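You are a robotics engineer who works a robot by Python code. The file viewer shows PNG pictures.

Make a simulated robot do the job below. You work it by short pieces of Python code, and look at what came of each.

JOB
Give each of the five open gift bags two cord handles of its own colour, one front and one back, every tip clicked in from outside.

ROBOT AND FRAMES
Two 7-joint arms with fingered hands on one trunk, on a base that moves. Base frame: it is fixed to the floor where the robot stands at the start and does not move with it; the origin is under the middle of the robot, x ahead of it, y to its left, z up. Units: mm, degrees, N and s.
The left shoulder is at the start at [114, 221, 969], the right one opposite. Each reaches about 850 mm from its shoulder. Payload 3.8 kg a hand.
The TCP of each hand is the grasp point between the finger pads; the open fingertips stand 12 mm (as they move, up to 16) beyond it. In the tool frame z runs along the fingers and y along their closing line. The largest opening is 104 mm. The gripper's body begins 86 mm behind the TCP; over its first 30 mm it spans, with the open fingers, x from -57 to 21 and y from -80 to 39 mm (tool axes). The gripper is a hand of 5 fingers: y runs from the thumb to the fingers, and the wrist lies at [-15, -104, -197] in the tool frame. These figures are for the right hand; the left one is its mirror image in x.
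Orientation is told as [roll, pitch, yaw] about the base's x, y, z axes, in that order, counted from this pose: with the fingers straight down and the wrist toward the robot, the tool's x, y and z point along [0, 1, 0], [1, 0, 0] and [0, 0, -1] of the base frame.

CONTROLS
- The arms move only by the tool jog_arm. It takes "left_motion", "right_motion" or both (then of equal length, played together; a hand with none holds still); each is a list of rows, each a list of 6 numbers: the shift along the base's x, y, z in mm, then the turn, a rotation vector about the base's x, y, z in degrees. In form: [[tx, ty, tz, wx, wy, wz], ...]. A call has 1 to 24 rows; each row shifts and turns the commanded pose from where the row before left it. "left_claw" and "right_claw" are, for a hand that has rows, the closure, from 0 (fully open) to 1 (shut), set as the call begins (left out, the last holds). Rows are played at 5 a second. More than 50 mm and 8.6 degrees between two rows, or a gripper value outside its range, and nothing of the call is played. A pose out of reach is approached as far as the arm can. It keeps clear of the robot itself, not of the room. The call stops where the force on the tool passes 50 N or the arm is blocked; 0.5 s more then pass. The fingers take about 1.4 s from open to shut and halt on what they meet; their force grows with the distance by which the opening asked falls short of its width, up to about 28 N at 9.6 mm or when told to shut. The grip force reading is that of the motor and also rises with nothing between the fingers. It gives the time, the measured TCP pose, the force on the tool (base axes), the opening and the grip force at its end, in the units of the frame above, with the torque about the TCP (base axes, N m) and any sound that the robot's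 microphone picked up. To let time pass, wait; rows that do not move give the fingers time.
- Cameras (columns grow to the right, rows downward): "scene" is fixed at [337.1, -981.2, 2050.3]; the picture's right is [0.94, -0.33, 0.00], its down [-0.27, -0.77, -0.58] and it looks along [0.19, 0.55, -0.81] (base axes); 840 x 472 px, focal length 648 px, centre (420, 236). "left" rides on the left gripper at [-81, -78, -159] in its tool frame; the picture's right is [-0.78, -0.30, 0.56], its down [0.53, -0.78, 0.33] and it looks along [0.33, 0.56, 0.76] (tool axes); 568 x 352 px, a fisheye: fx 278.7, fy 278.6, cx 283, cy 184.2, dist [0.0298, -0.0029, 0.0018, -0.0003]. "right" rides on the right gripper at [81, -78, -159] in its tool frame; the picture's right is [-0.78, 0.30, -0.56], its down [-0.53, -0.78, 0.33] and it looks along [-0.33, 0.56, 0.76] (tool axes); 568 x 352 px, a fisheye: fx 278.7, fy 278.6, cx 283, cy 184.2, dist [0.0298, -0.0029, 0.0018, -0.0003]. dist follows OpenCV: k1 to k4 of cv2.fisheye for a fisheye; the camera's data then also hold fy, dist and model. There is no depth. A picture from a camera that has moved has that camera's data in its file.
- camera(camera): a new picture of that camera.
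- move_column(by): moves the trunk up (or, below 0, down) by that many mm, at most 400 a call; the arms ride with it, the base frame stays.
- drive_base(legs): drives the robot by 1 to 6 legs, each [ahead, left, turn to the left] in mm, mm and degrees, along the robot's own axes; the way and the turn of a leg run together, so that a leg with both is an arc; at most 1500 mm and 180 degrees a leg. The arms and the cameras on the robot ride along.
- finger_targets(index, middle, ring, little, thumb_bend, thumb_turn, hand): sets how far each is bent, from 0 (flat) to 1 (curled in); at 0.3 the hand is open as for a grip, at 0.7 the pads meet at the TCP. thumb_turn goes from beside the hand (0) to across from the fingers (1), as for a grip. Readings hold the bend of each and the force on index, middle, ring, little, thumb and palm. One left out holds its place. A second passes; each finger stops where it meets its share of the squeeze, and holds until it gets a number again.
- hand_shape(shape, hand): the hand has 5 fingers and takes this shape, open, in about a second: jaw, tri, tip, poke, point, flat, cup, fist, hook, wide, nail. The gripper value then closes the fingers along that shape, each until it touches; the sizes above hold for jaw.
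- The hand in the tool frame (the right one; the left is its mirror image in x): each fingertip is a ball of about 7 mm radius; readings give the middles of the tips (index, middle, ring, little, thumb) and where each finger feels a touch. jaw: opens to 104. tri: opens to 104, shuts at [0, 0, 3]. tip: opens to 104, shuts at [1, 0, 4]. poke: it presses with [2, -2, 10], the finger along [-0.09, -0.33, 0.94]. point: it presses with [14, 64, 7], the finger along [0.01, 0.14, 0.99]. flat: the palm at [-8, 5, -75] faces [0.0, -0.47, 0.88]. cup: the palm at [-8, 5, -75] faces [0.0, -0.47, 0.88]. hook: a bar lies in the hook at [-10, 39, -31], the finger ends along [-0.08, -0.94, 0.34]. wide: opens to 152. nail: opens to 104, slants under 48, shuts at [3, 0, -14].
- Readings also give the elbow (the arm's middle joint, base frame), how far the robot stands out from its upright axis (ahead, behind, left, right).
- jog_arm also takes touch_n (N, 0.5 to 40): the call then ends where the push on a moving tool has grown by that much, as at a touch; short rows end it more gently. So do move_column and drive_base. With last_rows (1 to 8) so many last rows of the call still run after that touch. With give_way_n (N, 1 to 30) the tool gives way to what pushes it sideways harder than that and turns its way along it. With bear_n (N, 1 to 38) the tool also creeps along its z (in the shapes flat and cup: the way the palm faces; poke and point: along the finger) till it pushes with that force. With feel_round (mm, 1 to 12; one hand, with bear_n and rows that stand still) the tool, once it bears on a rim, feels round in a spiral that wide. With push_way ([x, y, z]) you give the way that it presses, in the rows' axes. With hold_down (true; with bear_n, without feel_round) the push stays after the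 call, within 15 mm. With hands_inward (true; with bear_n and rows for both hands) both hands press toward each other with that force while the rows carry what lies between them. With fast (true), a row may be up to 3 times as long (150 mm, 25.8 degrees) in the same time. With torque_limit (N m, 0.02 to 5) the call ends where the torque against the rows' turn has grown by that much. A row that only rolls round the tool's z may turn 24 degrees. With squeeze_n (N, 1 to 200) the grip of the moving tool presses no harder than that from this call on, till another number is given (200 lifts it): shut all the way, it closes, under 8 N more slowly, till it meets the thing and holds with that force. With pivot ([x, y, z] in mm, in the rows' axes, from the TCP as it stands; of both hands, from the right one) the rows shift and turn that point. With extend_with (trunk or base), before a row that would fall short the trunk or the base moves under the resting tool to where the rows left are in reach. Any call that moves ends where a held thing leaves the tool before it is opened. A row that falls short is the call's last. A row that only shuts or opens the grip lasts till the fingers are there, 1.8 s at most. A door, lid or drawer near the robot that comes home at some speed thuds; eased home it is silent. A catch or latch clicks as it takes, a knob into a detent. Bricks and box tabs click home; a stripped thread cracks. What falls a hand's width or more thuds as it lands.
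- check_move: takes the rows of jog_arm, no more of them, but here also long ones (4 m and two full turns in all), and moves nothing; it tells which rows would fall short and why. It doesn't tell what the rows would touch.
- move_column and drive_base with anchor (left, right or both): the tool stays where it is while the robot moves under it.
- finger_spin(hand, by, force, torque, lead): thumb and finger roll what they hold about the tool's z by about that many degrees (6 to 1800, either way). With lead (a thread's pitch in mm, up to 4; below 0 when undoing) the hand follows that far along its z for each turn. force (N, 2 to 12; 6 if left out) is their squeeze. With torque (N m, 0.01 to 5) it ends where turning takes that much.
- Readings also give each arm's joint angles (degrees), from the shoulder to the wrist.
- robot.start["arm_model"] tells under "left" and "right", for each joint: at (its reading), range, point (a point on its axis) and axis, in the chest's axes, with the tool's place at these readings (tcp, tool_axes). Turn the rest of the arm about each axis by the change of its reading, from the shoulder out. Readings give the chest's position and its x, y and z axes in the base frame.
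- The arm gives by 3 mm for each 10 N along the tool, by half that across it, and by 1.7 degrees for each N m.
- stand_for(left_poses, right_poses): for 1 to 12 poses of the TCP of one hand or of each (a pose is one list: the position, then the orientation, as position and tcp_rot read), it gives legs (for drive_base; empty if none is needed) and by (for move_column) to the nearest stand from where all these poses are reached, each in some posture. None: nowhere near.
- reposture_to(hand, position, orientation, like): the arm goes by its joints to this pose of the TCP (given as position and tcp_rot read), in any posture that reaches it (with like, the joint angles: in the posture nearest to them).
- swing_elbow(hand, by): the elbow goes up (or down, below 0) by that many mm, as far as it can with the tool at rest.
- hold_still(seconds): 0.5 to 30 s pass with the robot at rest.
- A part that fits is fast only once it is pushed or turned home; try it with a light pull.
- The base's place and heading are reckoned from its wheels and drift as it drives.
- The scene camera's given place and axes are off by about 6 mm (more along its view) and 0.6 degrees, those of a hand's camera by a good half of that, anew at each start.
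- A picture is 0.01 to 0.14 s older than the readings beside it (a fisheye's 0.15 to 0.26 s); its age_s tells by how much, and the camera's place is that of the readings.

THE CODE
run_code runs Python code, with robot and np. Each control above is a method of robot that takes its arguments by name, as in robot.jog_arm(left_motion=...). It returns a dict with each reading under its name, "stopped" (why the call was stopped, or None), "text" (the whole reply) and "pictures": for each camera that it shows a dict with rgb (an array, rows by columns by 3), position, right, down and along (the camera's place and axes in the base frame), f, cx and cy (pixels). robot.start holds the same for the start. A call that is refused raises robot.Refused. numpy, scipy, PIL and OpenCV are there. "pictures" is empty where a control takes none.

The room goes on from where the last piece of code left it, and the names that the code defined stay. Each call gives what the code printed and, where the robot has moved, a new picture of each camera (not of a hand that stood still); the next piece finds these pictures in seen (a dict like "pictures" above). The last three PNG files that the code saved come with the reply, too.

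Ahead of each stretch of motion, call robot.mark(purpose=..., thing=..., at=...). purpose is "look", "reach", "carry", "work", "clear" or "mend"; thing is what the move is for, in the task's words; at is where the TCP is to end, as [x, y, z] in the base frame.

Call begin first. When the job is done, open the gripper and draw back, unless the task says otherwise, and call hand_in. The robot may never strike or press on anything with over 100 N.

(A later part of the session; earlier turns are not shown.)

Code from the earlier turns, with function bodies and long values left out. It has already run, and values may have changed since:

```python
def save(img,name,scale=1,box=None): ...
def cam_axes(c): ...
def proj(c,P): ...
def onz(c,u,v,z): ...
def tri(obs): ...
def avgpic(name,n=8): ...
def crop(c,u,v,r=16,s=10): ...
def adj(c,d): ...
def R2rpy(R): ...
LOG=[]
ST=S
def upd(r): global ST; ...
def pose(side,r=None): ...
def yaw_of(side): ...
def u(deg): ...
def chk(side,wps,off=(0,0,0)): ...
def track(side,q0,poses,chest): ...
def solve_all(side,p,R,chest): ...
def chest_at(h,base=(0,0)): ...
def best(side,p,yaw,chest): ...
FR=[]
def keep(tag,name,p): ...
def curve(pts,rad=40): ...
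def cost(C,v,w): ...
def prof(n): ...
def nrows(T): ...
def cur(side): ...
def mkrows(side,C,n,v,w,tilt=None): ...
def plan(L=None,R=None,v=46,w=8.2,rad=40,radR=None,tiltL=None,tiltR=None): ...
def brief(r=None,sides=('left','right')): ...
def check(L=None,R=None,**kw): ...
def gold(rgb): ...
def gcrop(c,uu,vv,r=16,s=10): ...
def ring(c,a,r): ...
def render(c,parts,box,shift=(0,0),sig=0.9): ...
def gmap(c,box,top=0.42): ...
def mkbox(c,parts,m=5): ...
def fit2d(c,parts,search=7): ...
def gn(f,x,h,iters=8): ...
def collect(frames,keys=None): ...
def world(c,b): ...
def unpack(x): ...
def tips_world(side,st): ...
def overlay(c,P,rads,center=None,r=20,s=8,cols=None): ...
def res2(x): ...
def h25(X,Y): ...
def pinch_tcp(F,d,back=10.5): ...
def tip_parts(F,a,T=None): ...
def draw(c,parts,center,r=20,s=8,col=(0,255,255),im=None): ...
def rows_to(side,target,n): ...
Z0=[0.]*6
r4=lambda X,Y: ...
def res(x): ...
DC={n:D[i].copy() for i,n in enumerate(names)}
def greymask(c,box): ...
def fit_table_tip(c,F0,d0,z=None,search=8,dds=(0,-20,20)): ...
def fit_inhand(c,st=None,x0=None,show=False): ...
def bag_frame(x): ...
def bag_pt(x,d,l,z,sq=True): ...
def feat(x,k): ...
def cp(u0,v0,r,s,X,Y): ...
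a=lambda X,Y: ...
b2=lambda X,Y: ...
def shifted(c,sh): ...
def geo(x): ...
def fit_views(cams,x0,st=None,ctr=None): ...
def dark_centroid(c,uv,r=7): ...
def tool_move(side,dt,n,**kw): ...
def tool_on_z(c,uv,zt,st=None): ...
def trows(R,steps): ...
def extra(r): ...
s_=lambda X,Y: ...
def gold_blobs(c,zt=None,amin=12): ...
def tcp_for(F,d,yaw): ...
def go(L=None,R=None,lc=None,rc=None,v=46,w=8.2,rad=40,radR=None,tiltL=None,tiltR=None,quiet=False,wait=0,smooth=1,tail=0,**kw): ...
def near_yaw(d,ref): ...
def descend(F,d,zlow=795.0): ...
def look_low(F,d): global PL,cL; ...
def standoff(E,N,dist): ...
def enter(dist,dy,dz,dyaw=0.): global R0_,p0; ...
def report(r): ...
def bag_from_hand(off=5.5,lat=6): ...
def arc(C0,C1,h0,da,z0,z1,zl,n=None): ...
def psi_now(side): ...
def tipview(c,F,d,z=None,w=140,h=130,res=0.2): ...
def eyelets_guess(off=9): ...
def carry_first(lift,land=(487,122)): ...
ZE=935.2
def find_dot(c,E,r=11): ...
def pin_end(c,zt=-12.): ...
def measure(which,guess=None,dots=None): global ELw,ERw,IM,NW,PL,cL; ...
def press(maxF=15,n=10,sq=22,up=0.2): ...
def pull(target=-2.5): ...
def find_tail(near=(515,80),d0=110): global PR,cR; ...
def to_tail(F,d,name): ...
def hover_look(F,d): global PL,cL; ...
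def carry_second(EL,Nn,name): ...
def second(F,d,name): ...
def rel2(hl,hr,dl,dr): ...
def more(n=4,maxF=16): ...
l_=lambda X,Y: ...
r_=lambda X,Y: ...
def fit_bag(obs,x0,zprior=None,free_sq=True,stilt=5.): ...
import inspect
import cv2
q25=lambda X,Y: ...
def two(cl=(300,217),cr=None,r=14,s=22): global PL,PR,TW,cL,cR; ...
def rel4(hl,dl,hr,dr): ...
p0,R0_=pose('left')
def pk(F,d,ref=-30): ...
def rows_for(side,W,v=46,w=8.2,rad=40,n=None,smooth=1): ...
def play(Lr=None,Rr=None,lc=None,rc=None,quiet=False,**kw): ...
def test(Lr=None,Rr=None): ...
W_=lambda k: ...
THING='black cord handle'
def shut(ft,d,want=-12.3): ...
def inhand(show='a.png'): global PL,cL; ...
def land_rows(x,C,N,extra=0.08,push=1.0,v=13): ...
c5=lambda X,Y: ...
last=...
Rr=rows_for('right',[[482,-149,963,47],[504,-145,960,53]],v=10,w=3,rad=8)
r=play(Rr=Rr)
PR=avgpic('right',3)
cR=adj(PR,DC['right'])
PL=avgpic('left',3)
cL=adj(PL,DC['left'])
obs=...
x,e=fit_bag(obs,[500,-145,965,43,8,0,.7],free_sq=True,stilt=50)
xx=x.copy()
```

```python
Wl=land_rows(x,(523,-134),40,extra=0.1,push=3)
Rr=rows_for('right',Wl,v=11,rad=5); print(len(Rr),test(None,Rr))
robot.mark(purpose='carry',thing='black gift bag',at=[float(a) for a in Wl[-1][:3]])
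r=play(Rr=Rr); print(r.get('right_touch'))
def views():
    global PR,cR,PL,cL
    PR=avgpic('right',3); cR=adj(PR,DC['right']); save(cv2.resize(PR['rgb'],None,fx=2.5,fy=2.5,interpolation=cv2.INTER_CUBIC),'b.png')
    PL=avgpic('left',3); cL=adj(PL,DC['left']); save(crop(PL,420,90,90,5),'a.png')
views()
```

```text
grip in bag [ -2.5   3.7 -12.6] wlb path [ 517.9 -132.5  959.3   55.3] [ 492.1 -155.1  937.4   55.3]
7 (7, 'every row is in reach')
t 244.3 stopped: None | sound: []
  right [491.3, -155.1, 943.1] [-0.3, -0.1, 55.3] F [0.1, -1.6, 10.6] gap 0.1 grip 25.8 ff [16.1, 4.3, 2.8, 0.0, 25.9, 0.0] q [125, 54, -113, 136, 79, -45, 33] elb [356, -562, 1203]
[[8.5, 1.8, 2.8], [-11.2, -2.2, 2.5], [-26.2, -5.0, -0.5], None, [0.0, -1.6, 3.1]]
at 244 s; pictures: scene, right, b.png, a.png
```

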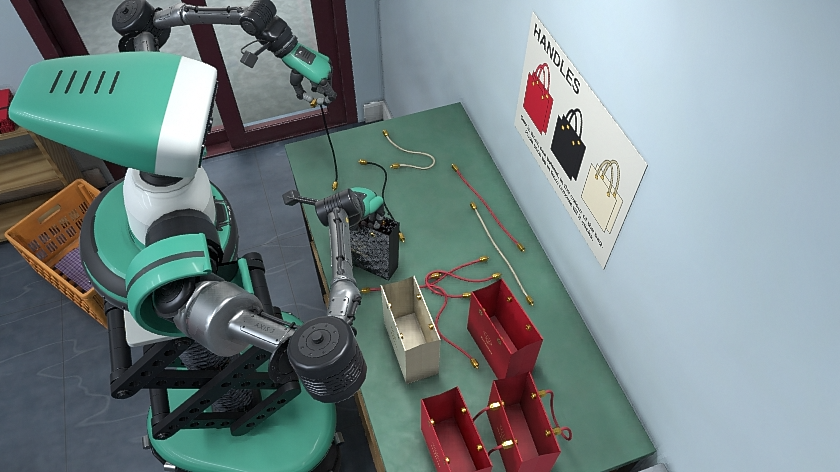

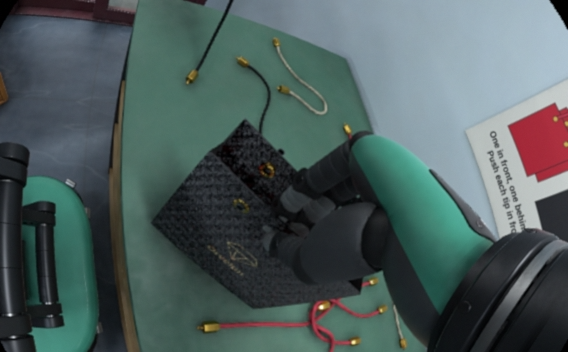

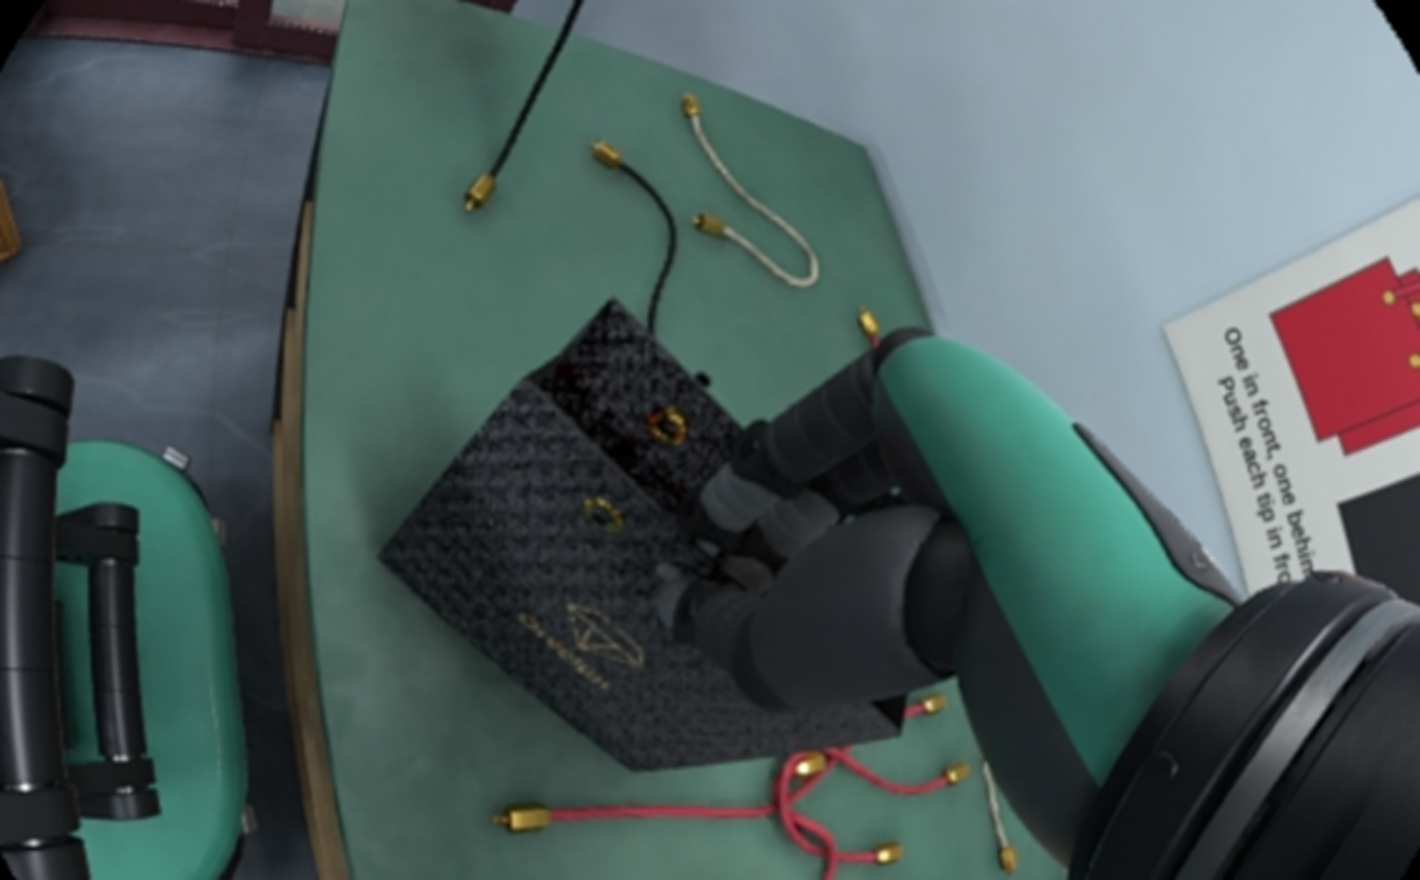

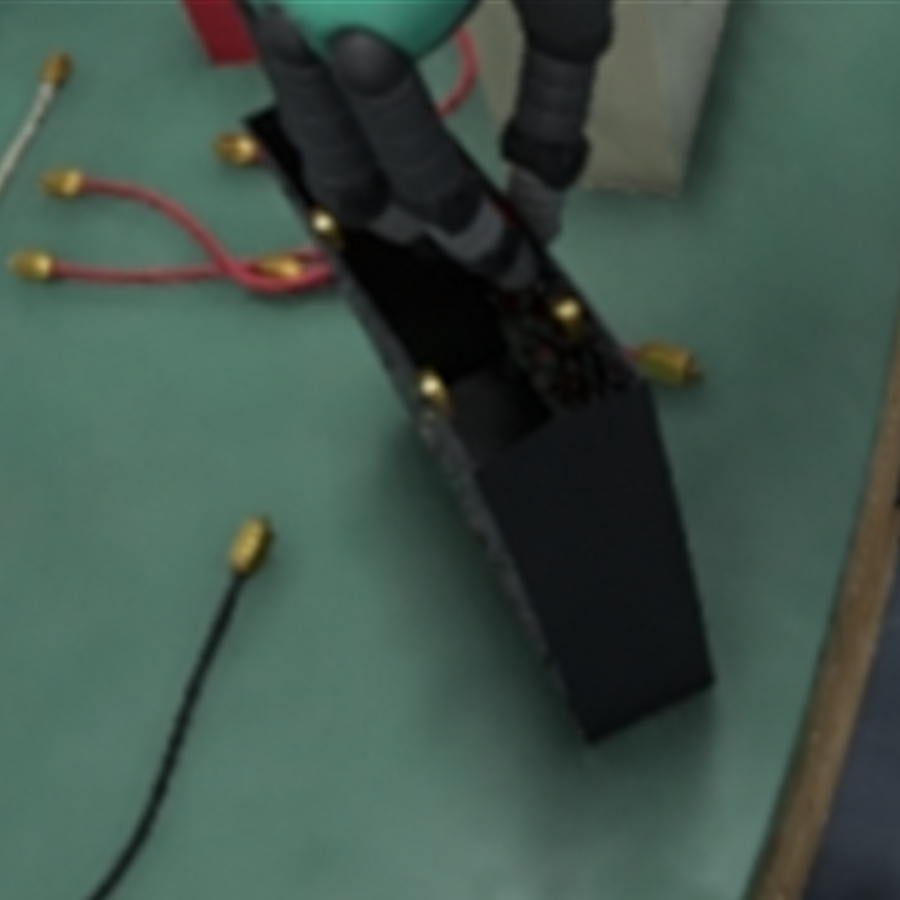

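```python
obs=[(cR,'hl',q25(523,381)),(cR,'hlb',q25(379,558)),(cR,'hrb',q25(635,772)),(cR,'ring_l',q25(602,514)),(cR,'hr',q25(900,736)),(cR,'wl',q25(612,297)),(cR,'dot_l',q25(703,380)),(cL,'hlb',c5(715,683)),(cL,'wlb',c5(590,747)),(cL,'hl',c5(650,388)),(cL,'wl',c5(470,478)),(cL,'wr',c5(243,119))]
x,e=fit_bag(obs,[495,-158,953,43,0,0,.7],free_sq=True,stilt=50); print(x.round(2),e)
xx=x.copy(); xx[6]=1
for k in('hlb','hrb','wlb','wrb','dot_l','dot_r'): print(k,feat(xx,k).round(1))
print(onz(cR,*q25(703,380),ZE))
```

```text
[ 494.99 -158.38  954.54   42.85    6.14   -0.46    0.67] {'hl0': [-0.0, -1.0], 'hlb1': [0.6, 0.0], 'hrb2': [-0.3, -0.1], 'ring_l3': [-0.3, 0.2], 'hr4': [-1.2, -1.7], 'wl5': [0.6, 0.2], 'dot_l6': [-0.1, 0.4], 'hlb7': [0.4, -0.4], 'wlb8': [-0.8, -0.5], 'hl9': [0.0, -0.9], 'wl10': [0.7, -0.3], 'wr11': [0.0, 0.3]}
hlb [ 432.8 -115.4  802.8]
hrb [ 534.9 -225.3  804. ]
wlb [483.5 -68.4 795.4]
wrb [ 585.6 -178.3  796.6]
dot_l [520.5 -87.1 929.4]
dot_r [ 568.2 -138.4  930. ]
[515.96950613 -89.73585953 935.2       ]
at 244 s; pictures: none, as the robot has not moved
```

```python
for k,a_,b_ in [('hl',(523,381),(650,388)),('wl',(612,297),(470,478)),('hlb',(379,558),(715,683))]:
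    print(k,*tri([(cR,q25(*a_)),(cL,c5(*b_))]))
print('red4a',tri([(cR,q25(527,818)),(cL,c5(667,362))]))
PL8=avgpic('left',10); im=crop(PL8,400,80,30,14).astype(float); save(np.clip((im-60)*3,0,255).astype(np.uint8),'a.png')
print(proj(cL,[516,-89.7,935.2]),proj(cL,[520.5,-87.1,929.4]))
PS=avgpic('scene',4); cS=adj(PS,DC['scene']); save(crop(PS,375,255,40,12),'b.png')
```

```text
hl [ 444.54589765 -103.19850849  952.41058486] [[-0.3, -0.0], [-0.2, -0.1]]
wl [478.18681806 -71.54124968 948.4984166 ] [[0.6, 0.0], [0.3, 0.2]]
hlb [ 432.93210639 -115.06680402  801.59408843] [[0.5, -0.0], [0.3, 0.1]]
red4a (array([ 480.45929363, -234.54930971,  801.28637652]), [[0.5, -0.0], [0.3, 0.2]])
[402.03596929  84.95969   ] [399.19442806  88.80469921]
at 244 s; pictures: a.png, b.png
```

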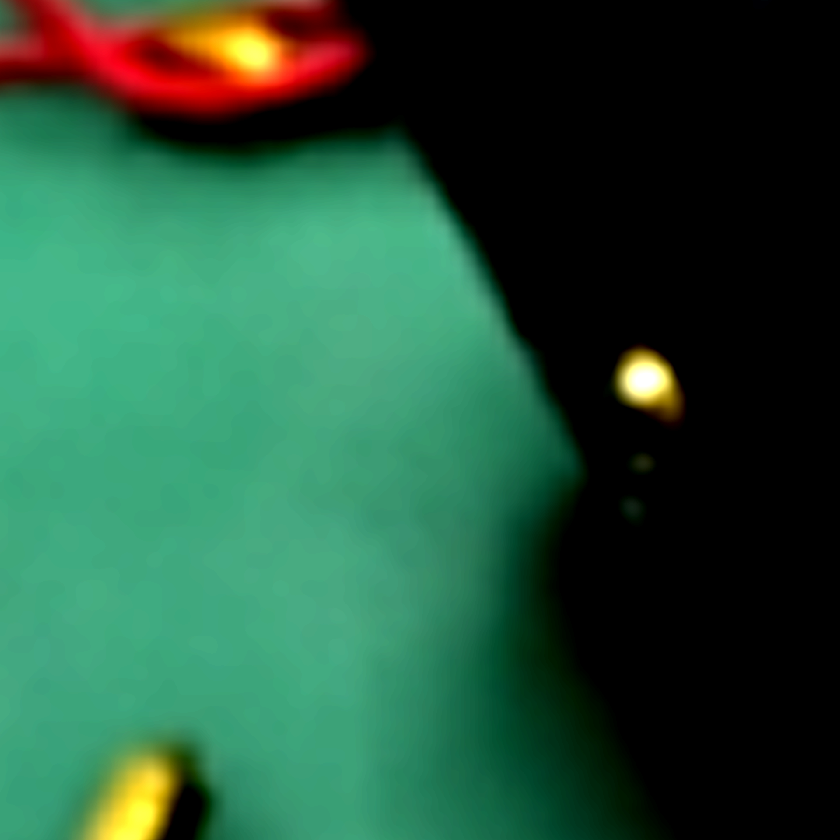

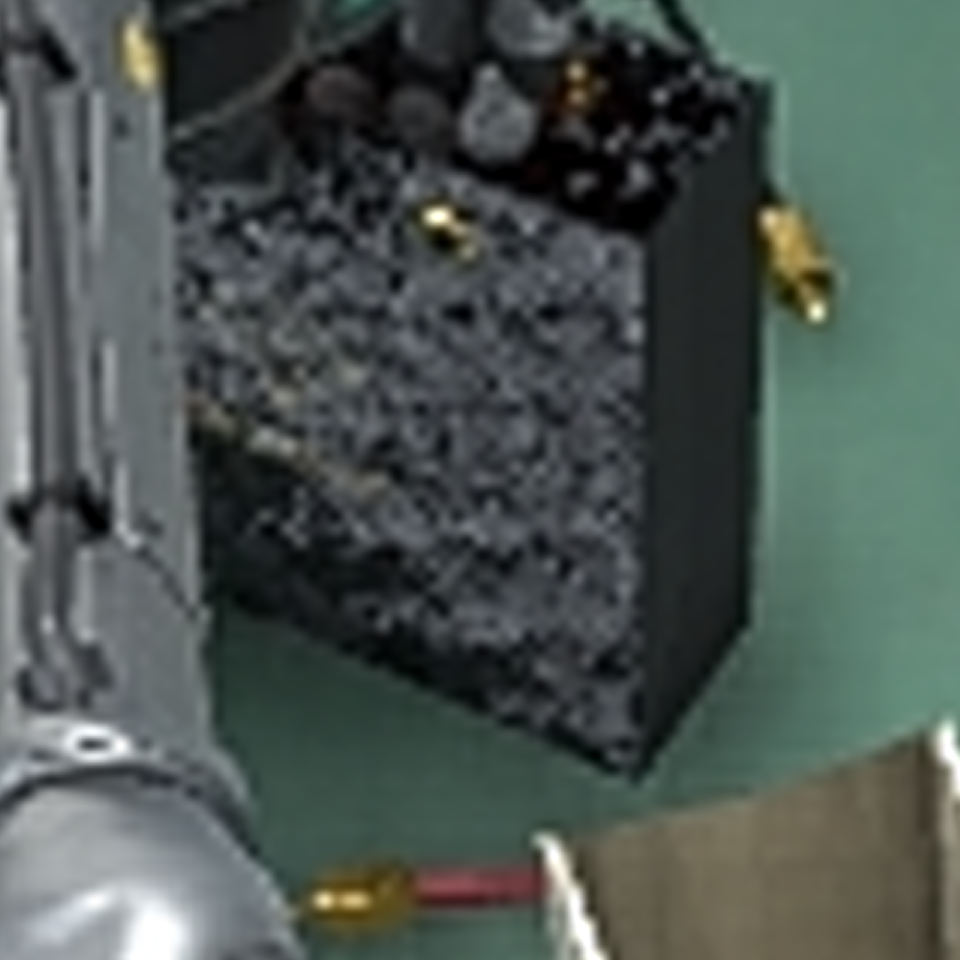

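```python
for l in LOG[-12:]:
    if 'right_ft_torque' in l: print(l['clock'],l['right_position'],l['right_tcp_rot'],l['right_wrist_force'],l['right_ft_torque'],l['right_fingertips'][0],l['right_fingertips'][4])
r=robot.camera(camera='right'); print([k for k in r if k!='pictures']); print(r['text'][:600])
```

```text
224.6 [801.4, -585.8, 939.4] [0.2, 0.4, 9.8] [-0.2, -0.1, 0.2] [-0.04, -0.07, -0.01] [5.2, 5.9, 4.6] [4.0, -5.7, 1.2]
225.5 [801.4, -585.8, 939.5] [0.2, 0.4, 9.8] [-0.2, 0.2, 0.7] [0.0, -0.02, -0.03] [5.2, 5.9, 4.6] [3.2, -5.6, 1.1]
227.0 [800.7, -586.2, 941.4] [0.2, 0.4, 9.8] [-0.3, 0.1, 1.2] [-0.05, -0.02, -0.03] [5.2, 5.9, 4.6] [2.1, -6.5, 2.3]
228.5 [800.8, -586.3, 941.4] [0.1, 0.4, 9.8] [-1.3, -0.5, 0.4] [-0.04, -0.08, 0.0] [5.2, 5.9, 4.6] [2.1, -6.5, 2.3]
229.4 [800.9, -586.3, 941.5] [0.2, 0.4, 9.8] [0.3, 1.0, 0.0] [-0.01, 0.0, -0.03] [5.4, 5.2, 3.3] [0.5, -7.0, 2.1]
233.8 [512.6, -151.5, 975.4] [0.2, 0.3, 55.1] [0.6, 0.2, -0.1] [-0.03, -0.01, -0.02] [8.5, 4.3, 2.6] [-1.1, -7.4, 2.5]
236.7 [495.2, -164.3, 945.4] [-0.7, -0.5, 53.0] [-1.3, 0.3, 5.4] [-0.09, -0.2, -0.02] [6.5, 5.1, 3.7] [1.6, -8.2, 2.6]
237.8 [484.2, -160.4, 949.1] [-0.2, -0.2, 47.0] [0.4, -0.1, -0.3] [-0.01, -0.01, -0.01] [6.5, 17.3, 4.1] [1.4, -20.1, 2.5]
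238.6 [480.7, -150.9, 951.1] [0.2, -0.1, 47.2] [-0.1, -0.6, 0.6] [-0.01, -0.01, 0.01] [6.5, 19.0, 3.9] [0.1, -21.2, 2.4]
240.5 [480.8, -151.1, 951.0] [0.2, -0.2, 47.2] [-0.2, 0.1, 0.2] [0.02, 0.03, -0.01] [5.1, 6.5, 4.1] [1.8, -5.5, 1.3]
242.0 [504.0, -144.4, 959.3] [0.1, 0.2, 52.9] [0.0, 0.2, -0.2] [0.04, 0.01, 0.01] [5.1, 6.5, 4.1] [1.8, -5.5, 1.3]
244.3 [491.3, -155.1, 943.1] [-0.3, -0.1, 55.3] [0.1, -1.6, 10.6] [0.06, 0.0, -0.06] [7.2, 5.1, 4.4] [0.9, -6.2, 2.4]
['stopped', 'text', 'taken']
taken
at 244 s; pictures: none, as the robot has not moved
```

```python
def approach_first(ER,Nn,Rr=None,land=(487,122),dist=24):
    so=standoff(ER,Nn,dist); b=np.array(so[:3])+16*u(Nn)+14*u(Nn+90)
    robot.mark(purpose='carry',thing=THING,at=[float(x) for x in so[:3]])
    Lr=rows_for('left',[[land[0]+62,land[1]-88,968,Nn-90],[b[0],b[1],928,Nn-90],so],v=36,rad=[50,14])
    r=play(Lr,Rr); print(r.get('left_touch')); return not r['stopped']
PIN=np.array([-21.3,-2.0,-12.])
ERg=np.array([562.7,-143,935.2]); ELg=np.array([515,-91.8,935.2])
approach_first(ERg,43,[[*(-2.5*u(43))[:2],0,0,0,0]]*4)
off=measure('R',(ERg,ELg,43))
PR=avgpic('right',3); cR=adj(PR,DC['right']); save(cv2.resize(PR['rgb'],None,fx=2.5,fy=2.5,interpolation=cv2.INTER_CUBIC),'b.png')
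```

```text
t 246.8 stopped: None | sound: []
  left [598.1, -110.9, 923.4] [-0.2, 0.1, -47.2] F [-0.7, -0.1, -0.3] gap 6.6 grip 4.8 ff [5.1, 0.1, 0.1, 0.1, 5.1, 0.0] q [76, 39, -66, 114, 63, -71, 23] elb [400, 264, 1044]
  right [485.6, -161.2, 939.4] [-0.3, 0.0, 55.2] F [0.0, -0.4, 2.9] gap 0.1 grip 26.8 ff [17.0, 4.5, 3.2, 0.0, 24.9, 0.1] q [126, 55, -114, 138, 79, -45, 34] elb [348, -563, 1205]
[[-2.5, 4.4, -9.3], None, None, None, [-2.9, -6.7, -11.6]]
dots q 0.12 0.09 spacing 70.3 N 44.9 [ 559.4 -140.   935.2] [509.8 -90.2 935.2]
pin end [-23.2  -3.3 -12. ] hole [-48.2  -5.  -11.6] offset [-25.   -1.8   0.4]
at 247 s; pictures: scene, right, left, a.png, b.png
```

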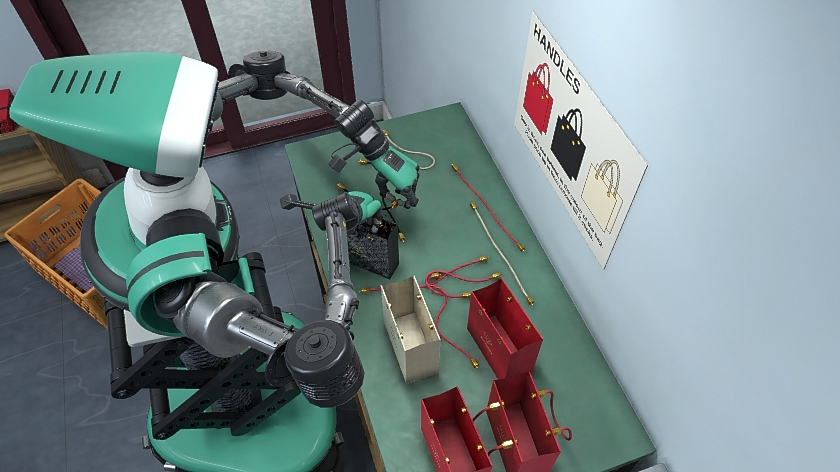

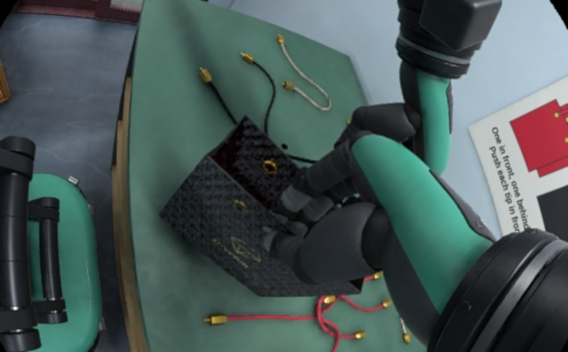

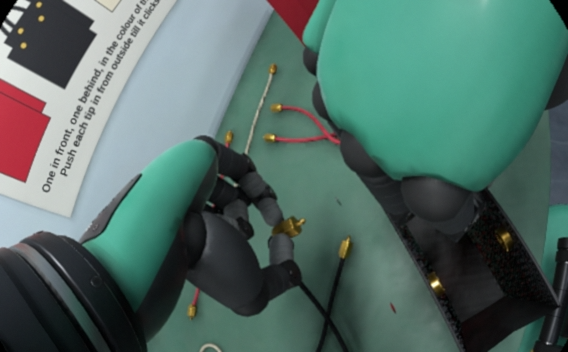

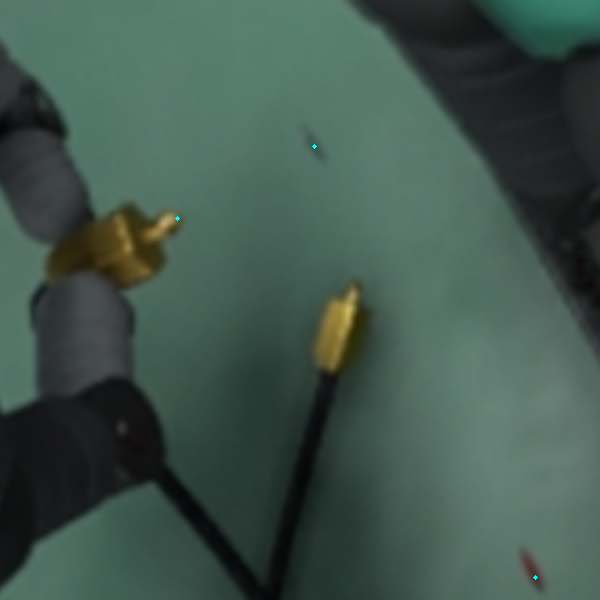

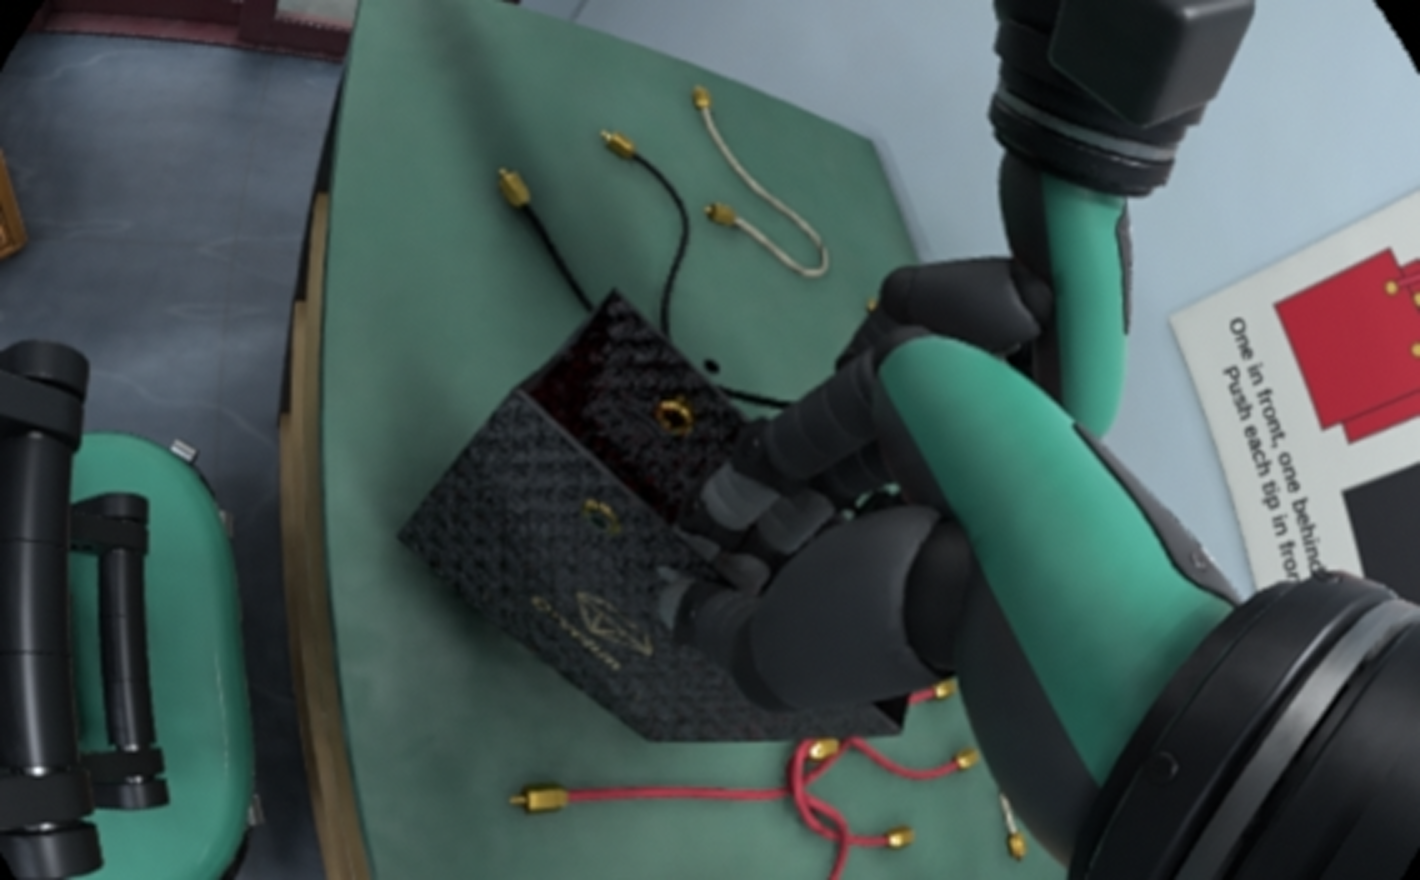

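```python
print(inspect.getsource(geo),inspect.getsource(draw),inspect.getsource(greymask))
PS=avgpic('scene',10); cS=adj(PS,DC['scene']); PL=avgpic('left',6); cL=adj(PL,DC['left'])
p,R=pose('left'); uvS=proj(cS,p+R@np.array([-10,-1,-11])); print(uvS)
for x0 in([-15,-2,-12,0,0],[-13,0,-9,0,0]):
    xa,parts,e=fit_views([cL],x0); print('left only',np.round(xa,1),round(e,2))
    xb,parts,e=fit_views([cL,cS],x0); print('both',np.round(xb,1),round(e,2))
save(np.hstack([draw(cL,parts,np.array([288,226]),24,12),draw(cS,parts,np.round(uvS).astype(int),12,24)]),'a.png')
```

```text
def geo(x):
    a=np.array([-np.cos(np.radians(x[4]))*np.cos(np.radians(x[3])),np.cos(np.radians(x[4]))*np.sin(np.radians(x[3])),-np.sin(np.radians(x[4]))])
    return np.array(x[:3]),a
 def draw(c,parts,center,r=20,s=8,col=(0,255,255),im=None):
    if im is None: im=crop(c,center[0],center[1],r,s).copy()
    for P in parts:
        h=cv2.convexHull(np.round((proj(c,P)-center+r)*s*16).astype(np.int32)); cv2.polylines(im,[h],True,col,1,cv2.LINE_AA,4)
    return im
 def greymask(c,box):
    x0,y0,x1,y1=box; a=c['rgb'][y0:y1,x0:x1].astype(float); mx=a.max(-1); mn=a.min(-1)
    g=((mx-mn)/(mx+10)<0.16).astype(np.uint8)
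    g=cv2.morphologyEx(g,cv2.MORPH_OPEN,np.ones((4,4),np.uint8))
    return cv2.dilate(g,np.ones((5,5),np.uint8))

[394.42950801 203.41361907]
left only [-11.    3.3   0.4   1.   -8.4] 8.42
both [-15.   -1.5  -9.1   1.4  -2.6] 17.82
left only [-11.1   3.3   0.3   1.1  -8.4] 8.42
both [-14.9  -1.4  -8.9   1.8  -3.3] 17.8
at 247 s; pictures: a.png
```

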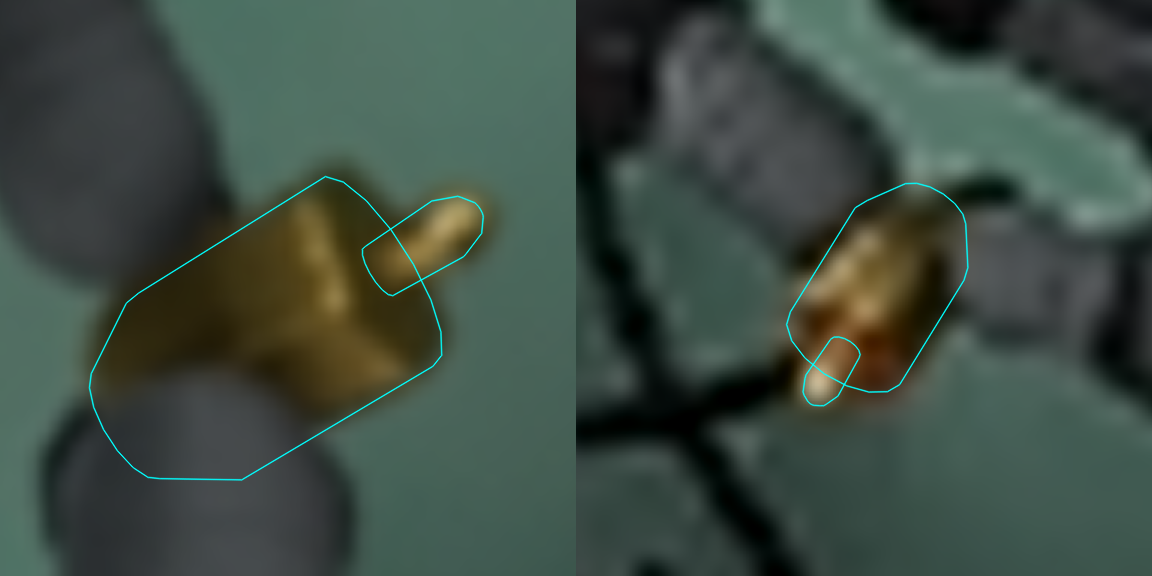

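```python
def measure(which,guess=None,dots=None,zt=-12.):
    global PL,cL,ERw,ELw,NW,IM
    PL=avgpic('left',4); cL=adj(PL,DC['left']); p,R=pose('left')
    ER,EL,Nn=guess or eyelets_guess()
    if which=='R':
        (dr,qr),(dl,ql)=find_dot(cL,ER),find_dot(cL,EL)
        if dots: dr,dl=np.array(dots[0]),np.array(dots[1])
        ERw,ELw=onz(cL,*dr,ZE),onz(cL,*dl,ZE); v=ELw-ERw; NW=np.degrees(np.arctan2(v[1],v[0]))-90; print('dots q',round(qr,2),round(ql,2),'spacing',np.linalg.norm(v).round(1),'N',NW.round(1),ERw.round(1),ELw.round(1)); E=ERw; marks=[dr,dl]
    else:
        dl,ql=find_dot(cL,EL,8)
        if dots: dl=np.array(dots[0])
        ELw=onz(cL,*dl,ZE); print('dot q',round(ql,2),ELw.round(1),'guess',np.round(EL,1)); E=ELw; marks=[dl]
    _,uv=pin_end(cL); pe=tool_on_z(cL,uv,zt); Et=(E-p)@R; print('pin end',pe.round(1),'hole',Et.round(1),'offset',(Et-pe).round(1))
    ce=np.array([330,250]) if which=='R' else np.array([310,215]); rr,ss=(75,5) if which=='R' else (40,8); im=crop(PL,*ce,rr,ss).copy()
    for m in marks+[uv]: cv2.circle(im,tuple(np.round((m-ce+rr)*ss).astype(int).tolist()),2,(0,255,255),-1)
    IM=im; save(im,'a.png'); return Et-pe
p,R=pose('left'); so=p+R@np.array([-21,-3,-2.1])
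robot.mark(purpose='work',thing=THING,at=[float(a) for a in p+R@np.array([-35,-3,-2.1])])
r=play(trows(R,[[-7,-1,-0.7]]*3),[[*(-0.7*u(45))[:2],-1.1,0,0,0]]*3)
off=measure('R',(ERw-2*u(45),ELw-2*u(45),45),zt=-9.5)
```

```text
t 247.9 stopped: None | sound: []
  left [578.4, -124.4, 924.3] [-0.2, 0.0, -47.2] F [-1.0, 0.2, 0.3] gap 6.6 grip 5.2 ff [5.3, 0.0, 0.0, 0.0, 5.1, 0.0] q [76, 38, -67, 118, 61, -72, 27] elb [406, 263, 1042]
  right [484.5, -163.0, 940.3] [-0.3, -0.2, 55.4] F [0.3, 0.8, 8.3] gap 0.1 grip 26.4 ff [17.3, 4.6, 4.4, 0.0, 25.6, 0.0] q [126, 56, -114, 138, 78, -45, 34] elb [347, -566, 1203]
dots q 0.29 0.16 spacing 69.0 N 44.9 [ 558.8 -141.9  935.2] [510.1 -93.  935.2]
pin end [-19.1  -1.4  -9.5] hole [-26.3  -0.5 -10.8] offset [-7.1  0.9 -1.3]
at 248 s; pictures: scene, left, a.png
```

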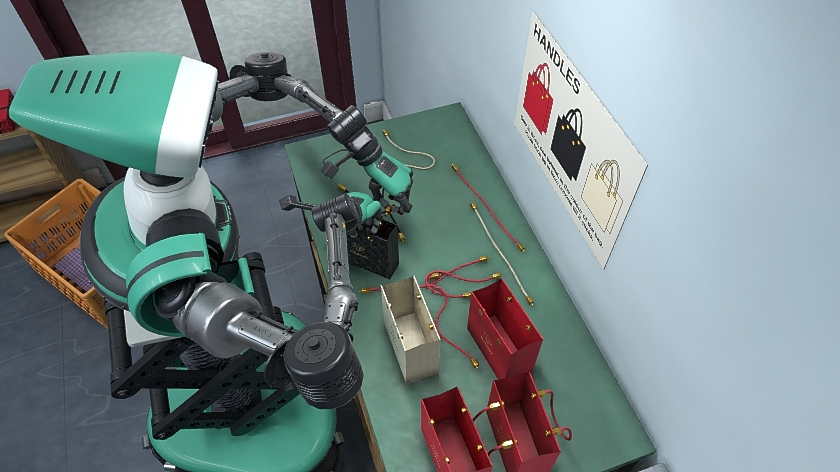

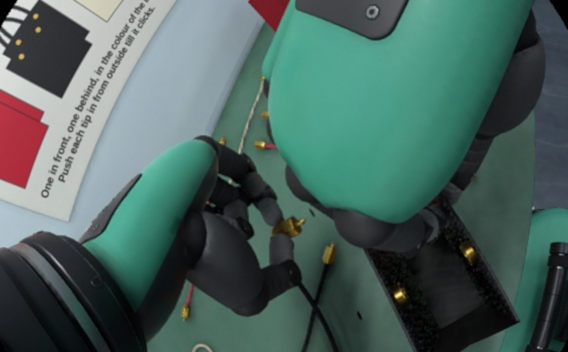

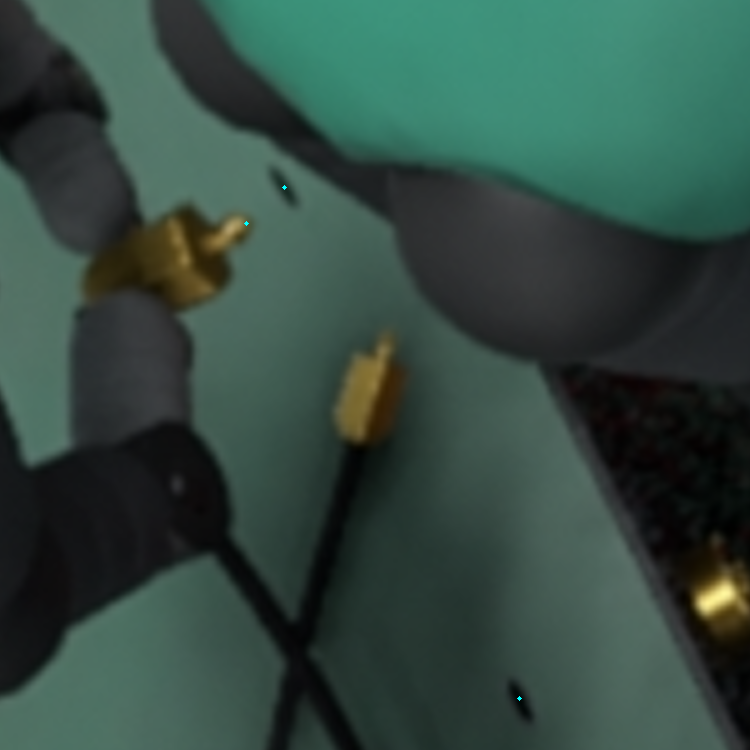

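```python
s0=robot.start; c0=s0['pictures']['left']; p_,R_=pose('left',s0)
CAMT={}
for sd in('left','right'):
    c0=s0['pictures'][sd]; p_,R_=pose(sd,s0); CAMT[sd]=(R_.T@(np.array(c0['position'])-p_),cam_axes(c0)@R_); print(sd,CAMT[sd][0].round(2))
def pose_cam(sd,pic):
    t,A=CAMT[sd]; R=cam_axes(pic).T@A; U_,_,V_=np.linalg.svd(R); R=U_@V_
    return np.array(pic['position'])-R@t,R
pc,Rc=pose_cam('left',PL); p,R=pose('left'); print(pc.round(2),p,R2rpy(Rc),ST['left_tcp_rot'])
for k in range(3):
    P_=robot.camera(camera='left')['pictures']['left']; print(pose_cam('left',P_)[0].round(2),P_.get('age_s'))
```

```text
left [ -81.39  -76.32 -159.51]
right [  82.6  -79.1 -160.8]
[ 579.32 -121.71  923.38] [ 578.4 -124.4  924.3] [ -0.1464248    0.07936009 -47.092724  ] [-0.2, 0.0, -47.2]
[ 579.32 -121.71  923.38] 0.211
[ 579.32 -121.71  923.38] 0.211
[ 579.32 -121.71  923.38] 0.211
at 248 s; pictures: none, as the robot has not moved
```

```python
for sd in('left','right'):
    T_=[];A_=[]
    for f in FR:
        if f['name']==sd and sd+'_position' in f['st']:
            p_,R_=pose(sd,f['st']); T_.append(R_.T@(np.array(f['pic']['position'])-p_)); A_.append(cam_axes(f['pic'])@R_)
    T_=np.array(T_); print(sd,len(T_),T_.mean(0).round(2),T_.std(0).round(2))
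    U_,_,V_=np.linalg.svd(np.mean(A_+[CAMT[sd][1]],0)); CAMT[sd]=(np.array([-81. if sd=='left' else 81.,-78,-159]),U_@V_)
def avgpic(name,n=8):
    global ST
    acc=None
    for i in range(n):
        p=robot.camera(camera=name)['pictures'][name]
        acc=p['rgb'].astype(float) if acc is None else acc+p['rgb']
    p=dict(p); p['rgb']=np.clip(acc/n+.5,0,255).astype(np.uint8)
    if name in CAMT:
        pc,Rc=pose_cam(name,p); ST=dict(ST); ST[name+'_position']=[round(float(a),2) for a in pc]
        ST[name+'_tcp_rot']=[round(float(a),2) for a in R2rpy(Rc)]
    return p
off=measure('R',(ERw,ELw,45),zt=-9.5); print(ST['left_position'],ST['left_tcp_rot'])
PS=avgpic('scene',10); cS=adj(PS,DC['scene'])
xb,parts,e=fit_views([cL,cS],[-15,-2,-10,0,0]); print('both',np.round(xb,1),round(e,2))
```

```text
left 10 [ -81.63  -78.05 -158.95] [0.93 0.87 0.56]
right 7 [  81.15  -78.2  -158.71] [0.9  0.76 1.03]
dots q 0.29 0.14 spacing 69.9 N 44.9 [ 558.8 -141.9  935.2] [509.4 -92.4 935.2]
pin end [-20.8  -2.   -9.5] hole [-28.1  -1.2 -11.2] offset [-7.3  0.7 -1.7]
[580.21, -123.71, 923.91] [-0.21, -0.01, -47.2]
both [-14.2  -2.1 -10.3   2.2  -3.4] 19.81
at 248 s; pictures: a.png
```

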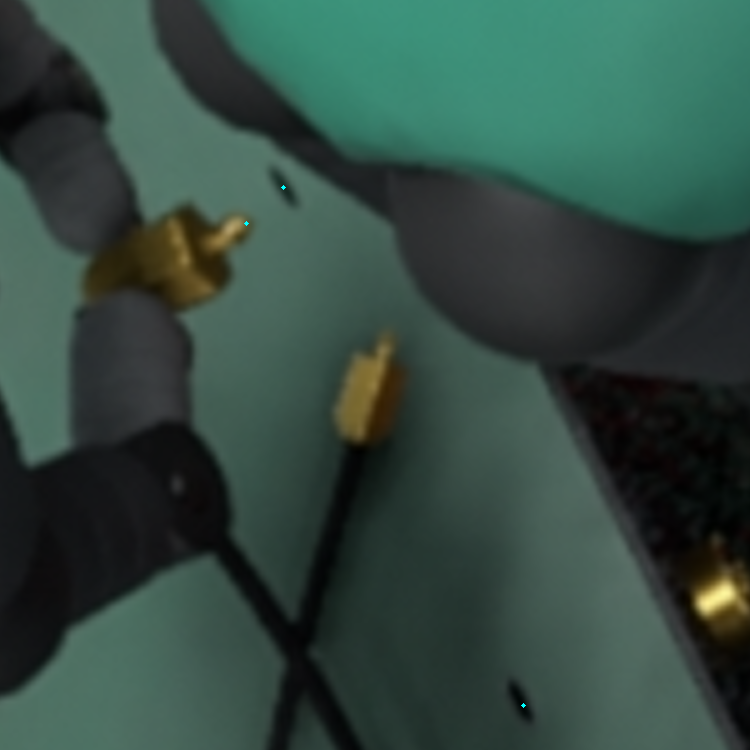

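```python
def zoomL():
    global PL,cL
    PL=avgpic('left',4); cL=adj(PL,DC['left']); save(crop(PL,298,220,16,22),'a.png')
    print('true moved',((pose('left')[0]-p0)@R0_).round(1))
r=enter(7.3,0.9,-1.3); zoomL()
```

```text
moved [-9.7 -0.6 -2.2] F [0.4 0.6 0.1] gap 6.6 ff 5.3 5.2 tips [-4.0, 9.3, -14.0] [-2.9, -13.2, -15.1] H [483.4, -162.7, 939.5] [0.4, -0.5, 1.2] heard None | stopped in row 7 (left
true moved [-9.5  0.  -1.9]
at 250 s; pictures: scene, left, a.png
```

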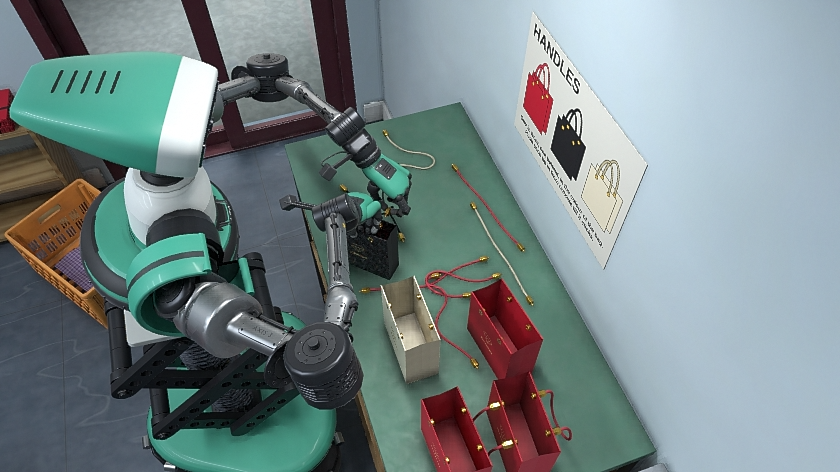

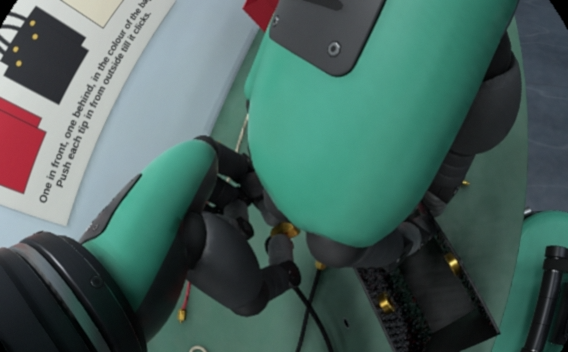

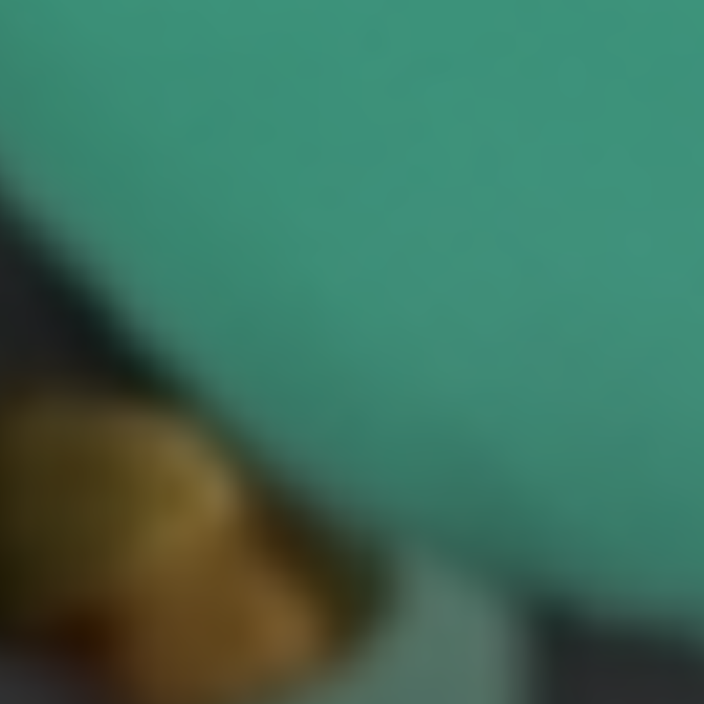

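```python
print(r['stopped']); print(r['text'])
PS=avgpic('scene',12); cS=adj(PS,DC['scene']); p,R=pose('left'); uvS=proj(cS,p+R@np.array([-20,-1,-10])); print(uvS,proj(cS,ERw))
save(crop(PS,*np.round(uvS).astype(int),16,24),'a.png')
dl,q=find_dot(cL,ELw); print(onz(cL,*dl,ZE).round(1),ELw.round(1),q)
save(cv2.resize(PL['rgb'],None,fx=2.5,fy=2.5,interpolation=cv2.INTER_CUBIC),'b.png')
```

```text
stopped in row 7 (left hand): the force on the tool changed by as much as was asked; the commanded pose now lies on the row's line, as far along as the tool got
clock: 249.8
left_position: [572.7, -129.9, 926.1]
left_tcp_rot: [-0.3, 0.0, -47.3]
left_wrist_force: [0.7, -0.2, -0.1]
left_ft_torque: [-0.01, 0.03, -0.02]
left_finger_gap: 6.6
left_grasp_force: 4.9
left_shape: nail
left_bend: [0.75, 1.0, 1.0, 1.0, 0.5, 1.0]
left_finger forces: [5.3, 0.0, 0.0, 0.0, 5.2, 0.1]
left_fingertips: [[-4.0, 9.3, -14.0], [8.2, -3.2, -56.3], [24.8, -5.3, -63.9], [36.4, -6.2, -69.5], [-2.9, -13.2, -15.1]]
left_touch: [[-1.6, 3.9, -10.1], -, -, -, [-2.2, -7.5, -10.4]]
left_joint angles: [76.4, 37.4, -66.9, 118.1, 60.6, -72.9, 28.4]
left_elbow: [404.2, 254.2, 1040.3]
right_position: [483.4, -162.7, 939.5]
right_tcp_rot: [-0.2, 0.1, 55.3]
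right_wrist_force: [0.4, -0.5, 1.2]
right_ft_torque: [-0.02, -0.02, 0.04]
right_finger_gap: 0.1
right_grasp_force: 26.2
right_shape: jaw
right_bend: [0.71, 0.71, 0.72, 0.72, 0.7, 1.0]
right_finger forces: [15.0, 4.0, 4.7, 0.0, 23.7, 0.1]
right_fingertips: [[6.7, 5.2, 4.2], [-10.8, 2.7, 3.0], [-27.4, -0.3, 0.0], [-42.0, 2.5, -12.4], [-0.4, -6.6, 2.0]]
right_touch: [[6.5, 0.7, 3.0], [-9.6, -1.7, 3.1], [-26.5, -5.3, -0.6], -, [-0.5, -2.0, 2.2]]
right_joint angles: [126.2, 55.6, -114.2, 138.5, 78.8, -45.3, 33.4]
right_elbow: [347.0, -566.3, 1203.4]
left joints allow a turn about the tool's z of: [190.0, -70.0]
trunk travel left (down, up): [-207.0, 249.0]
robot x, y, heading: [113.8, -115.8, -0.1]
stands out: [519.0, 390.0, 444.0, 510.0]
chest position: [133.0, -120.6, 1133.0]
chest axes: [[0.9866, -0.0006, -0.163], [0.0006, 1.0, 0.0], [0.163, -0.0001, 0.9866]]
stopped in row 7 (left hand): the force on the tool changed by as much as was asked; the commanded pose now lies on the row's line, as far along as the tool got
[384.03732508 215.71202068] [384.2607993  215.42695097]
[510.6 -86.  935.2] [509.4 -92.4 935.2] 0.05305216833949089
at 250 s; pictures: a.png, b.png
```

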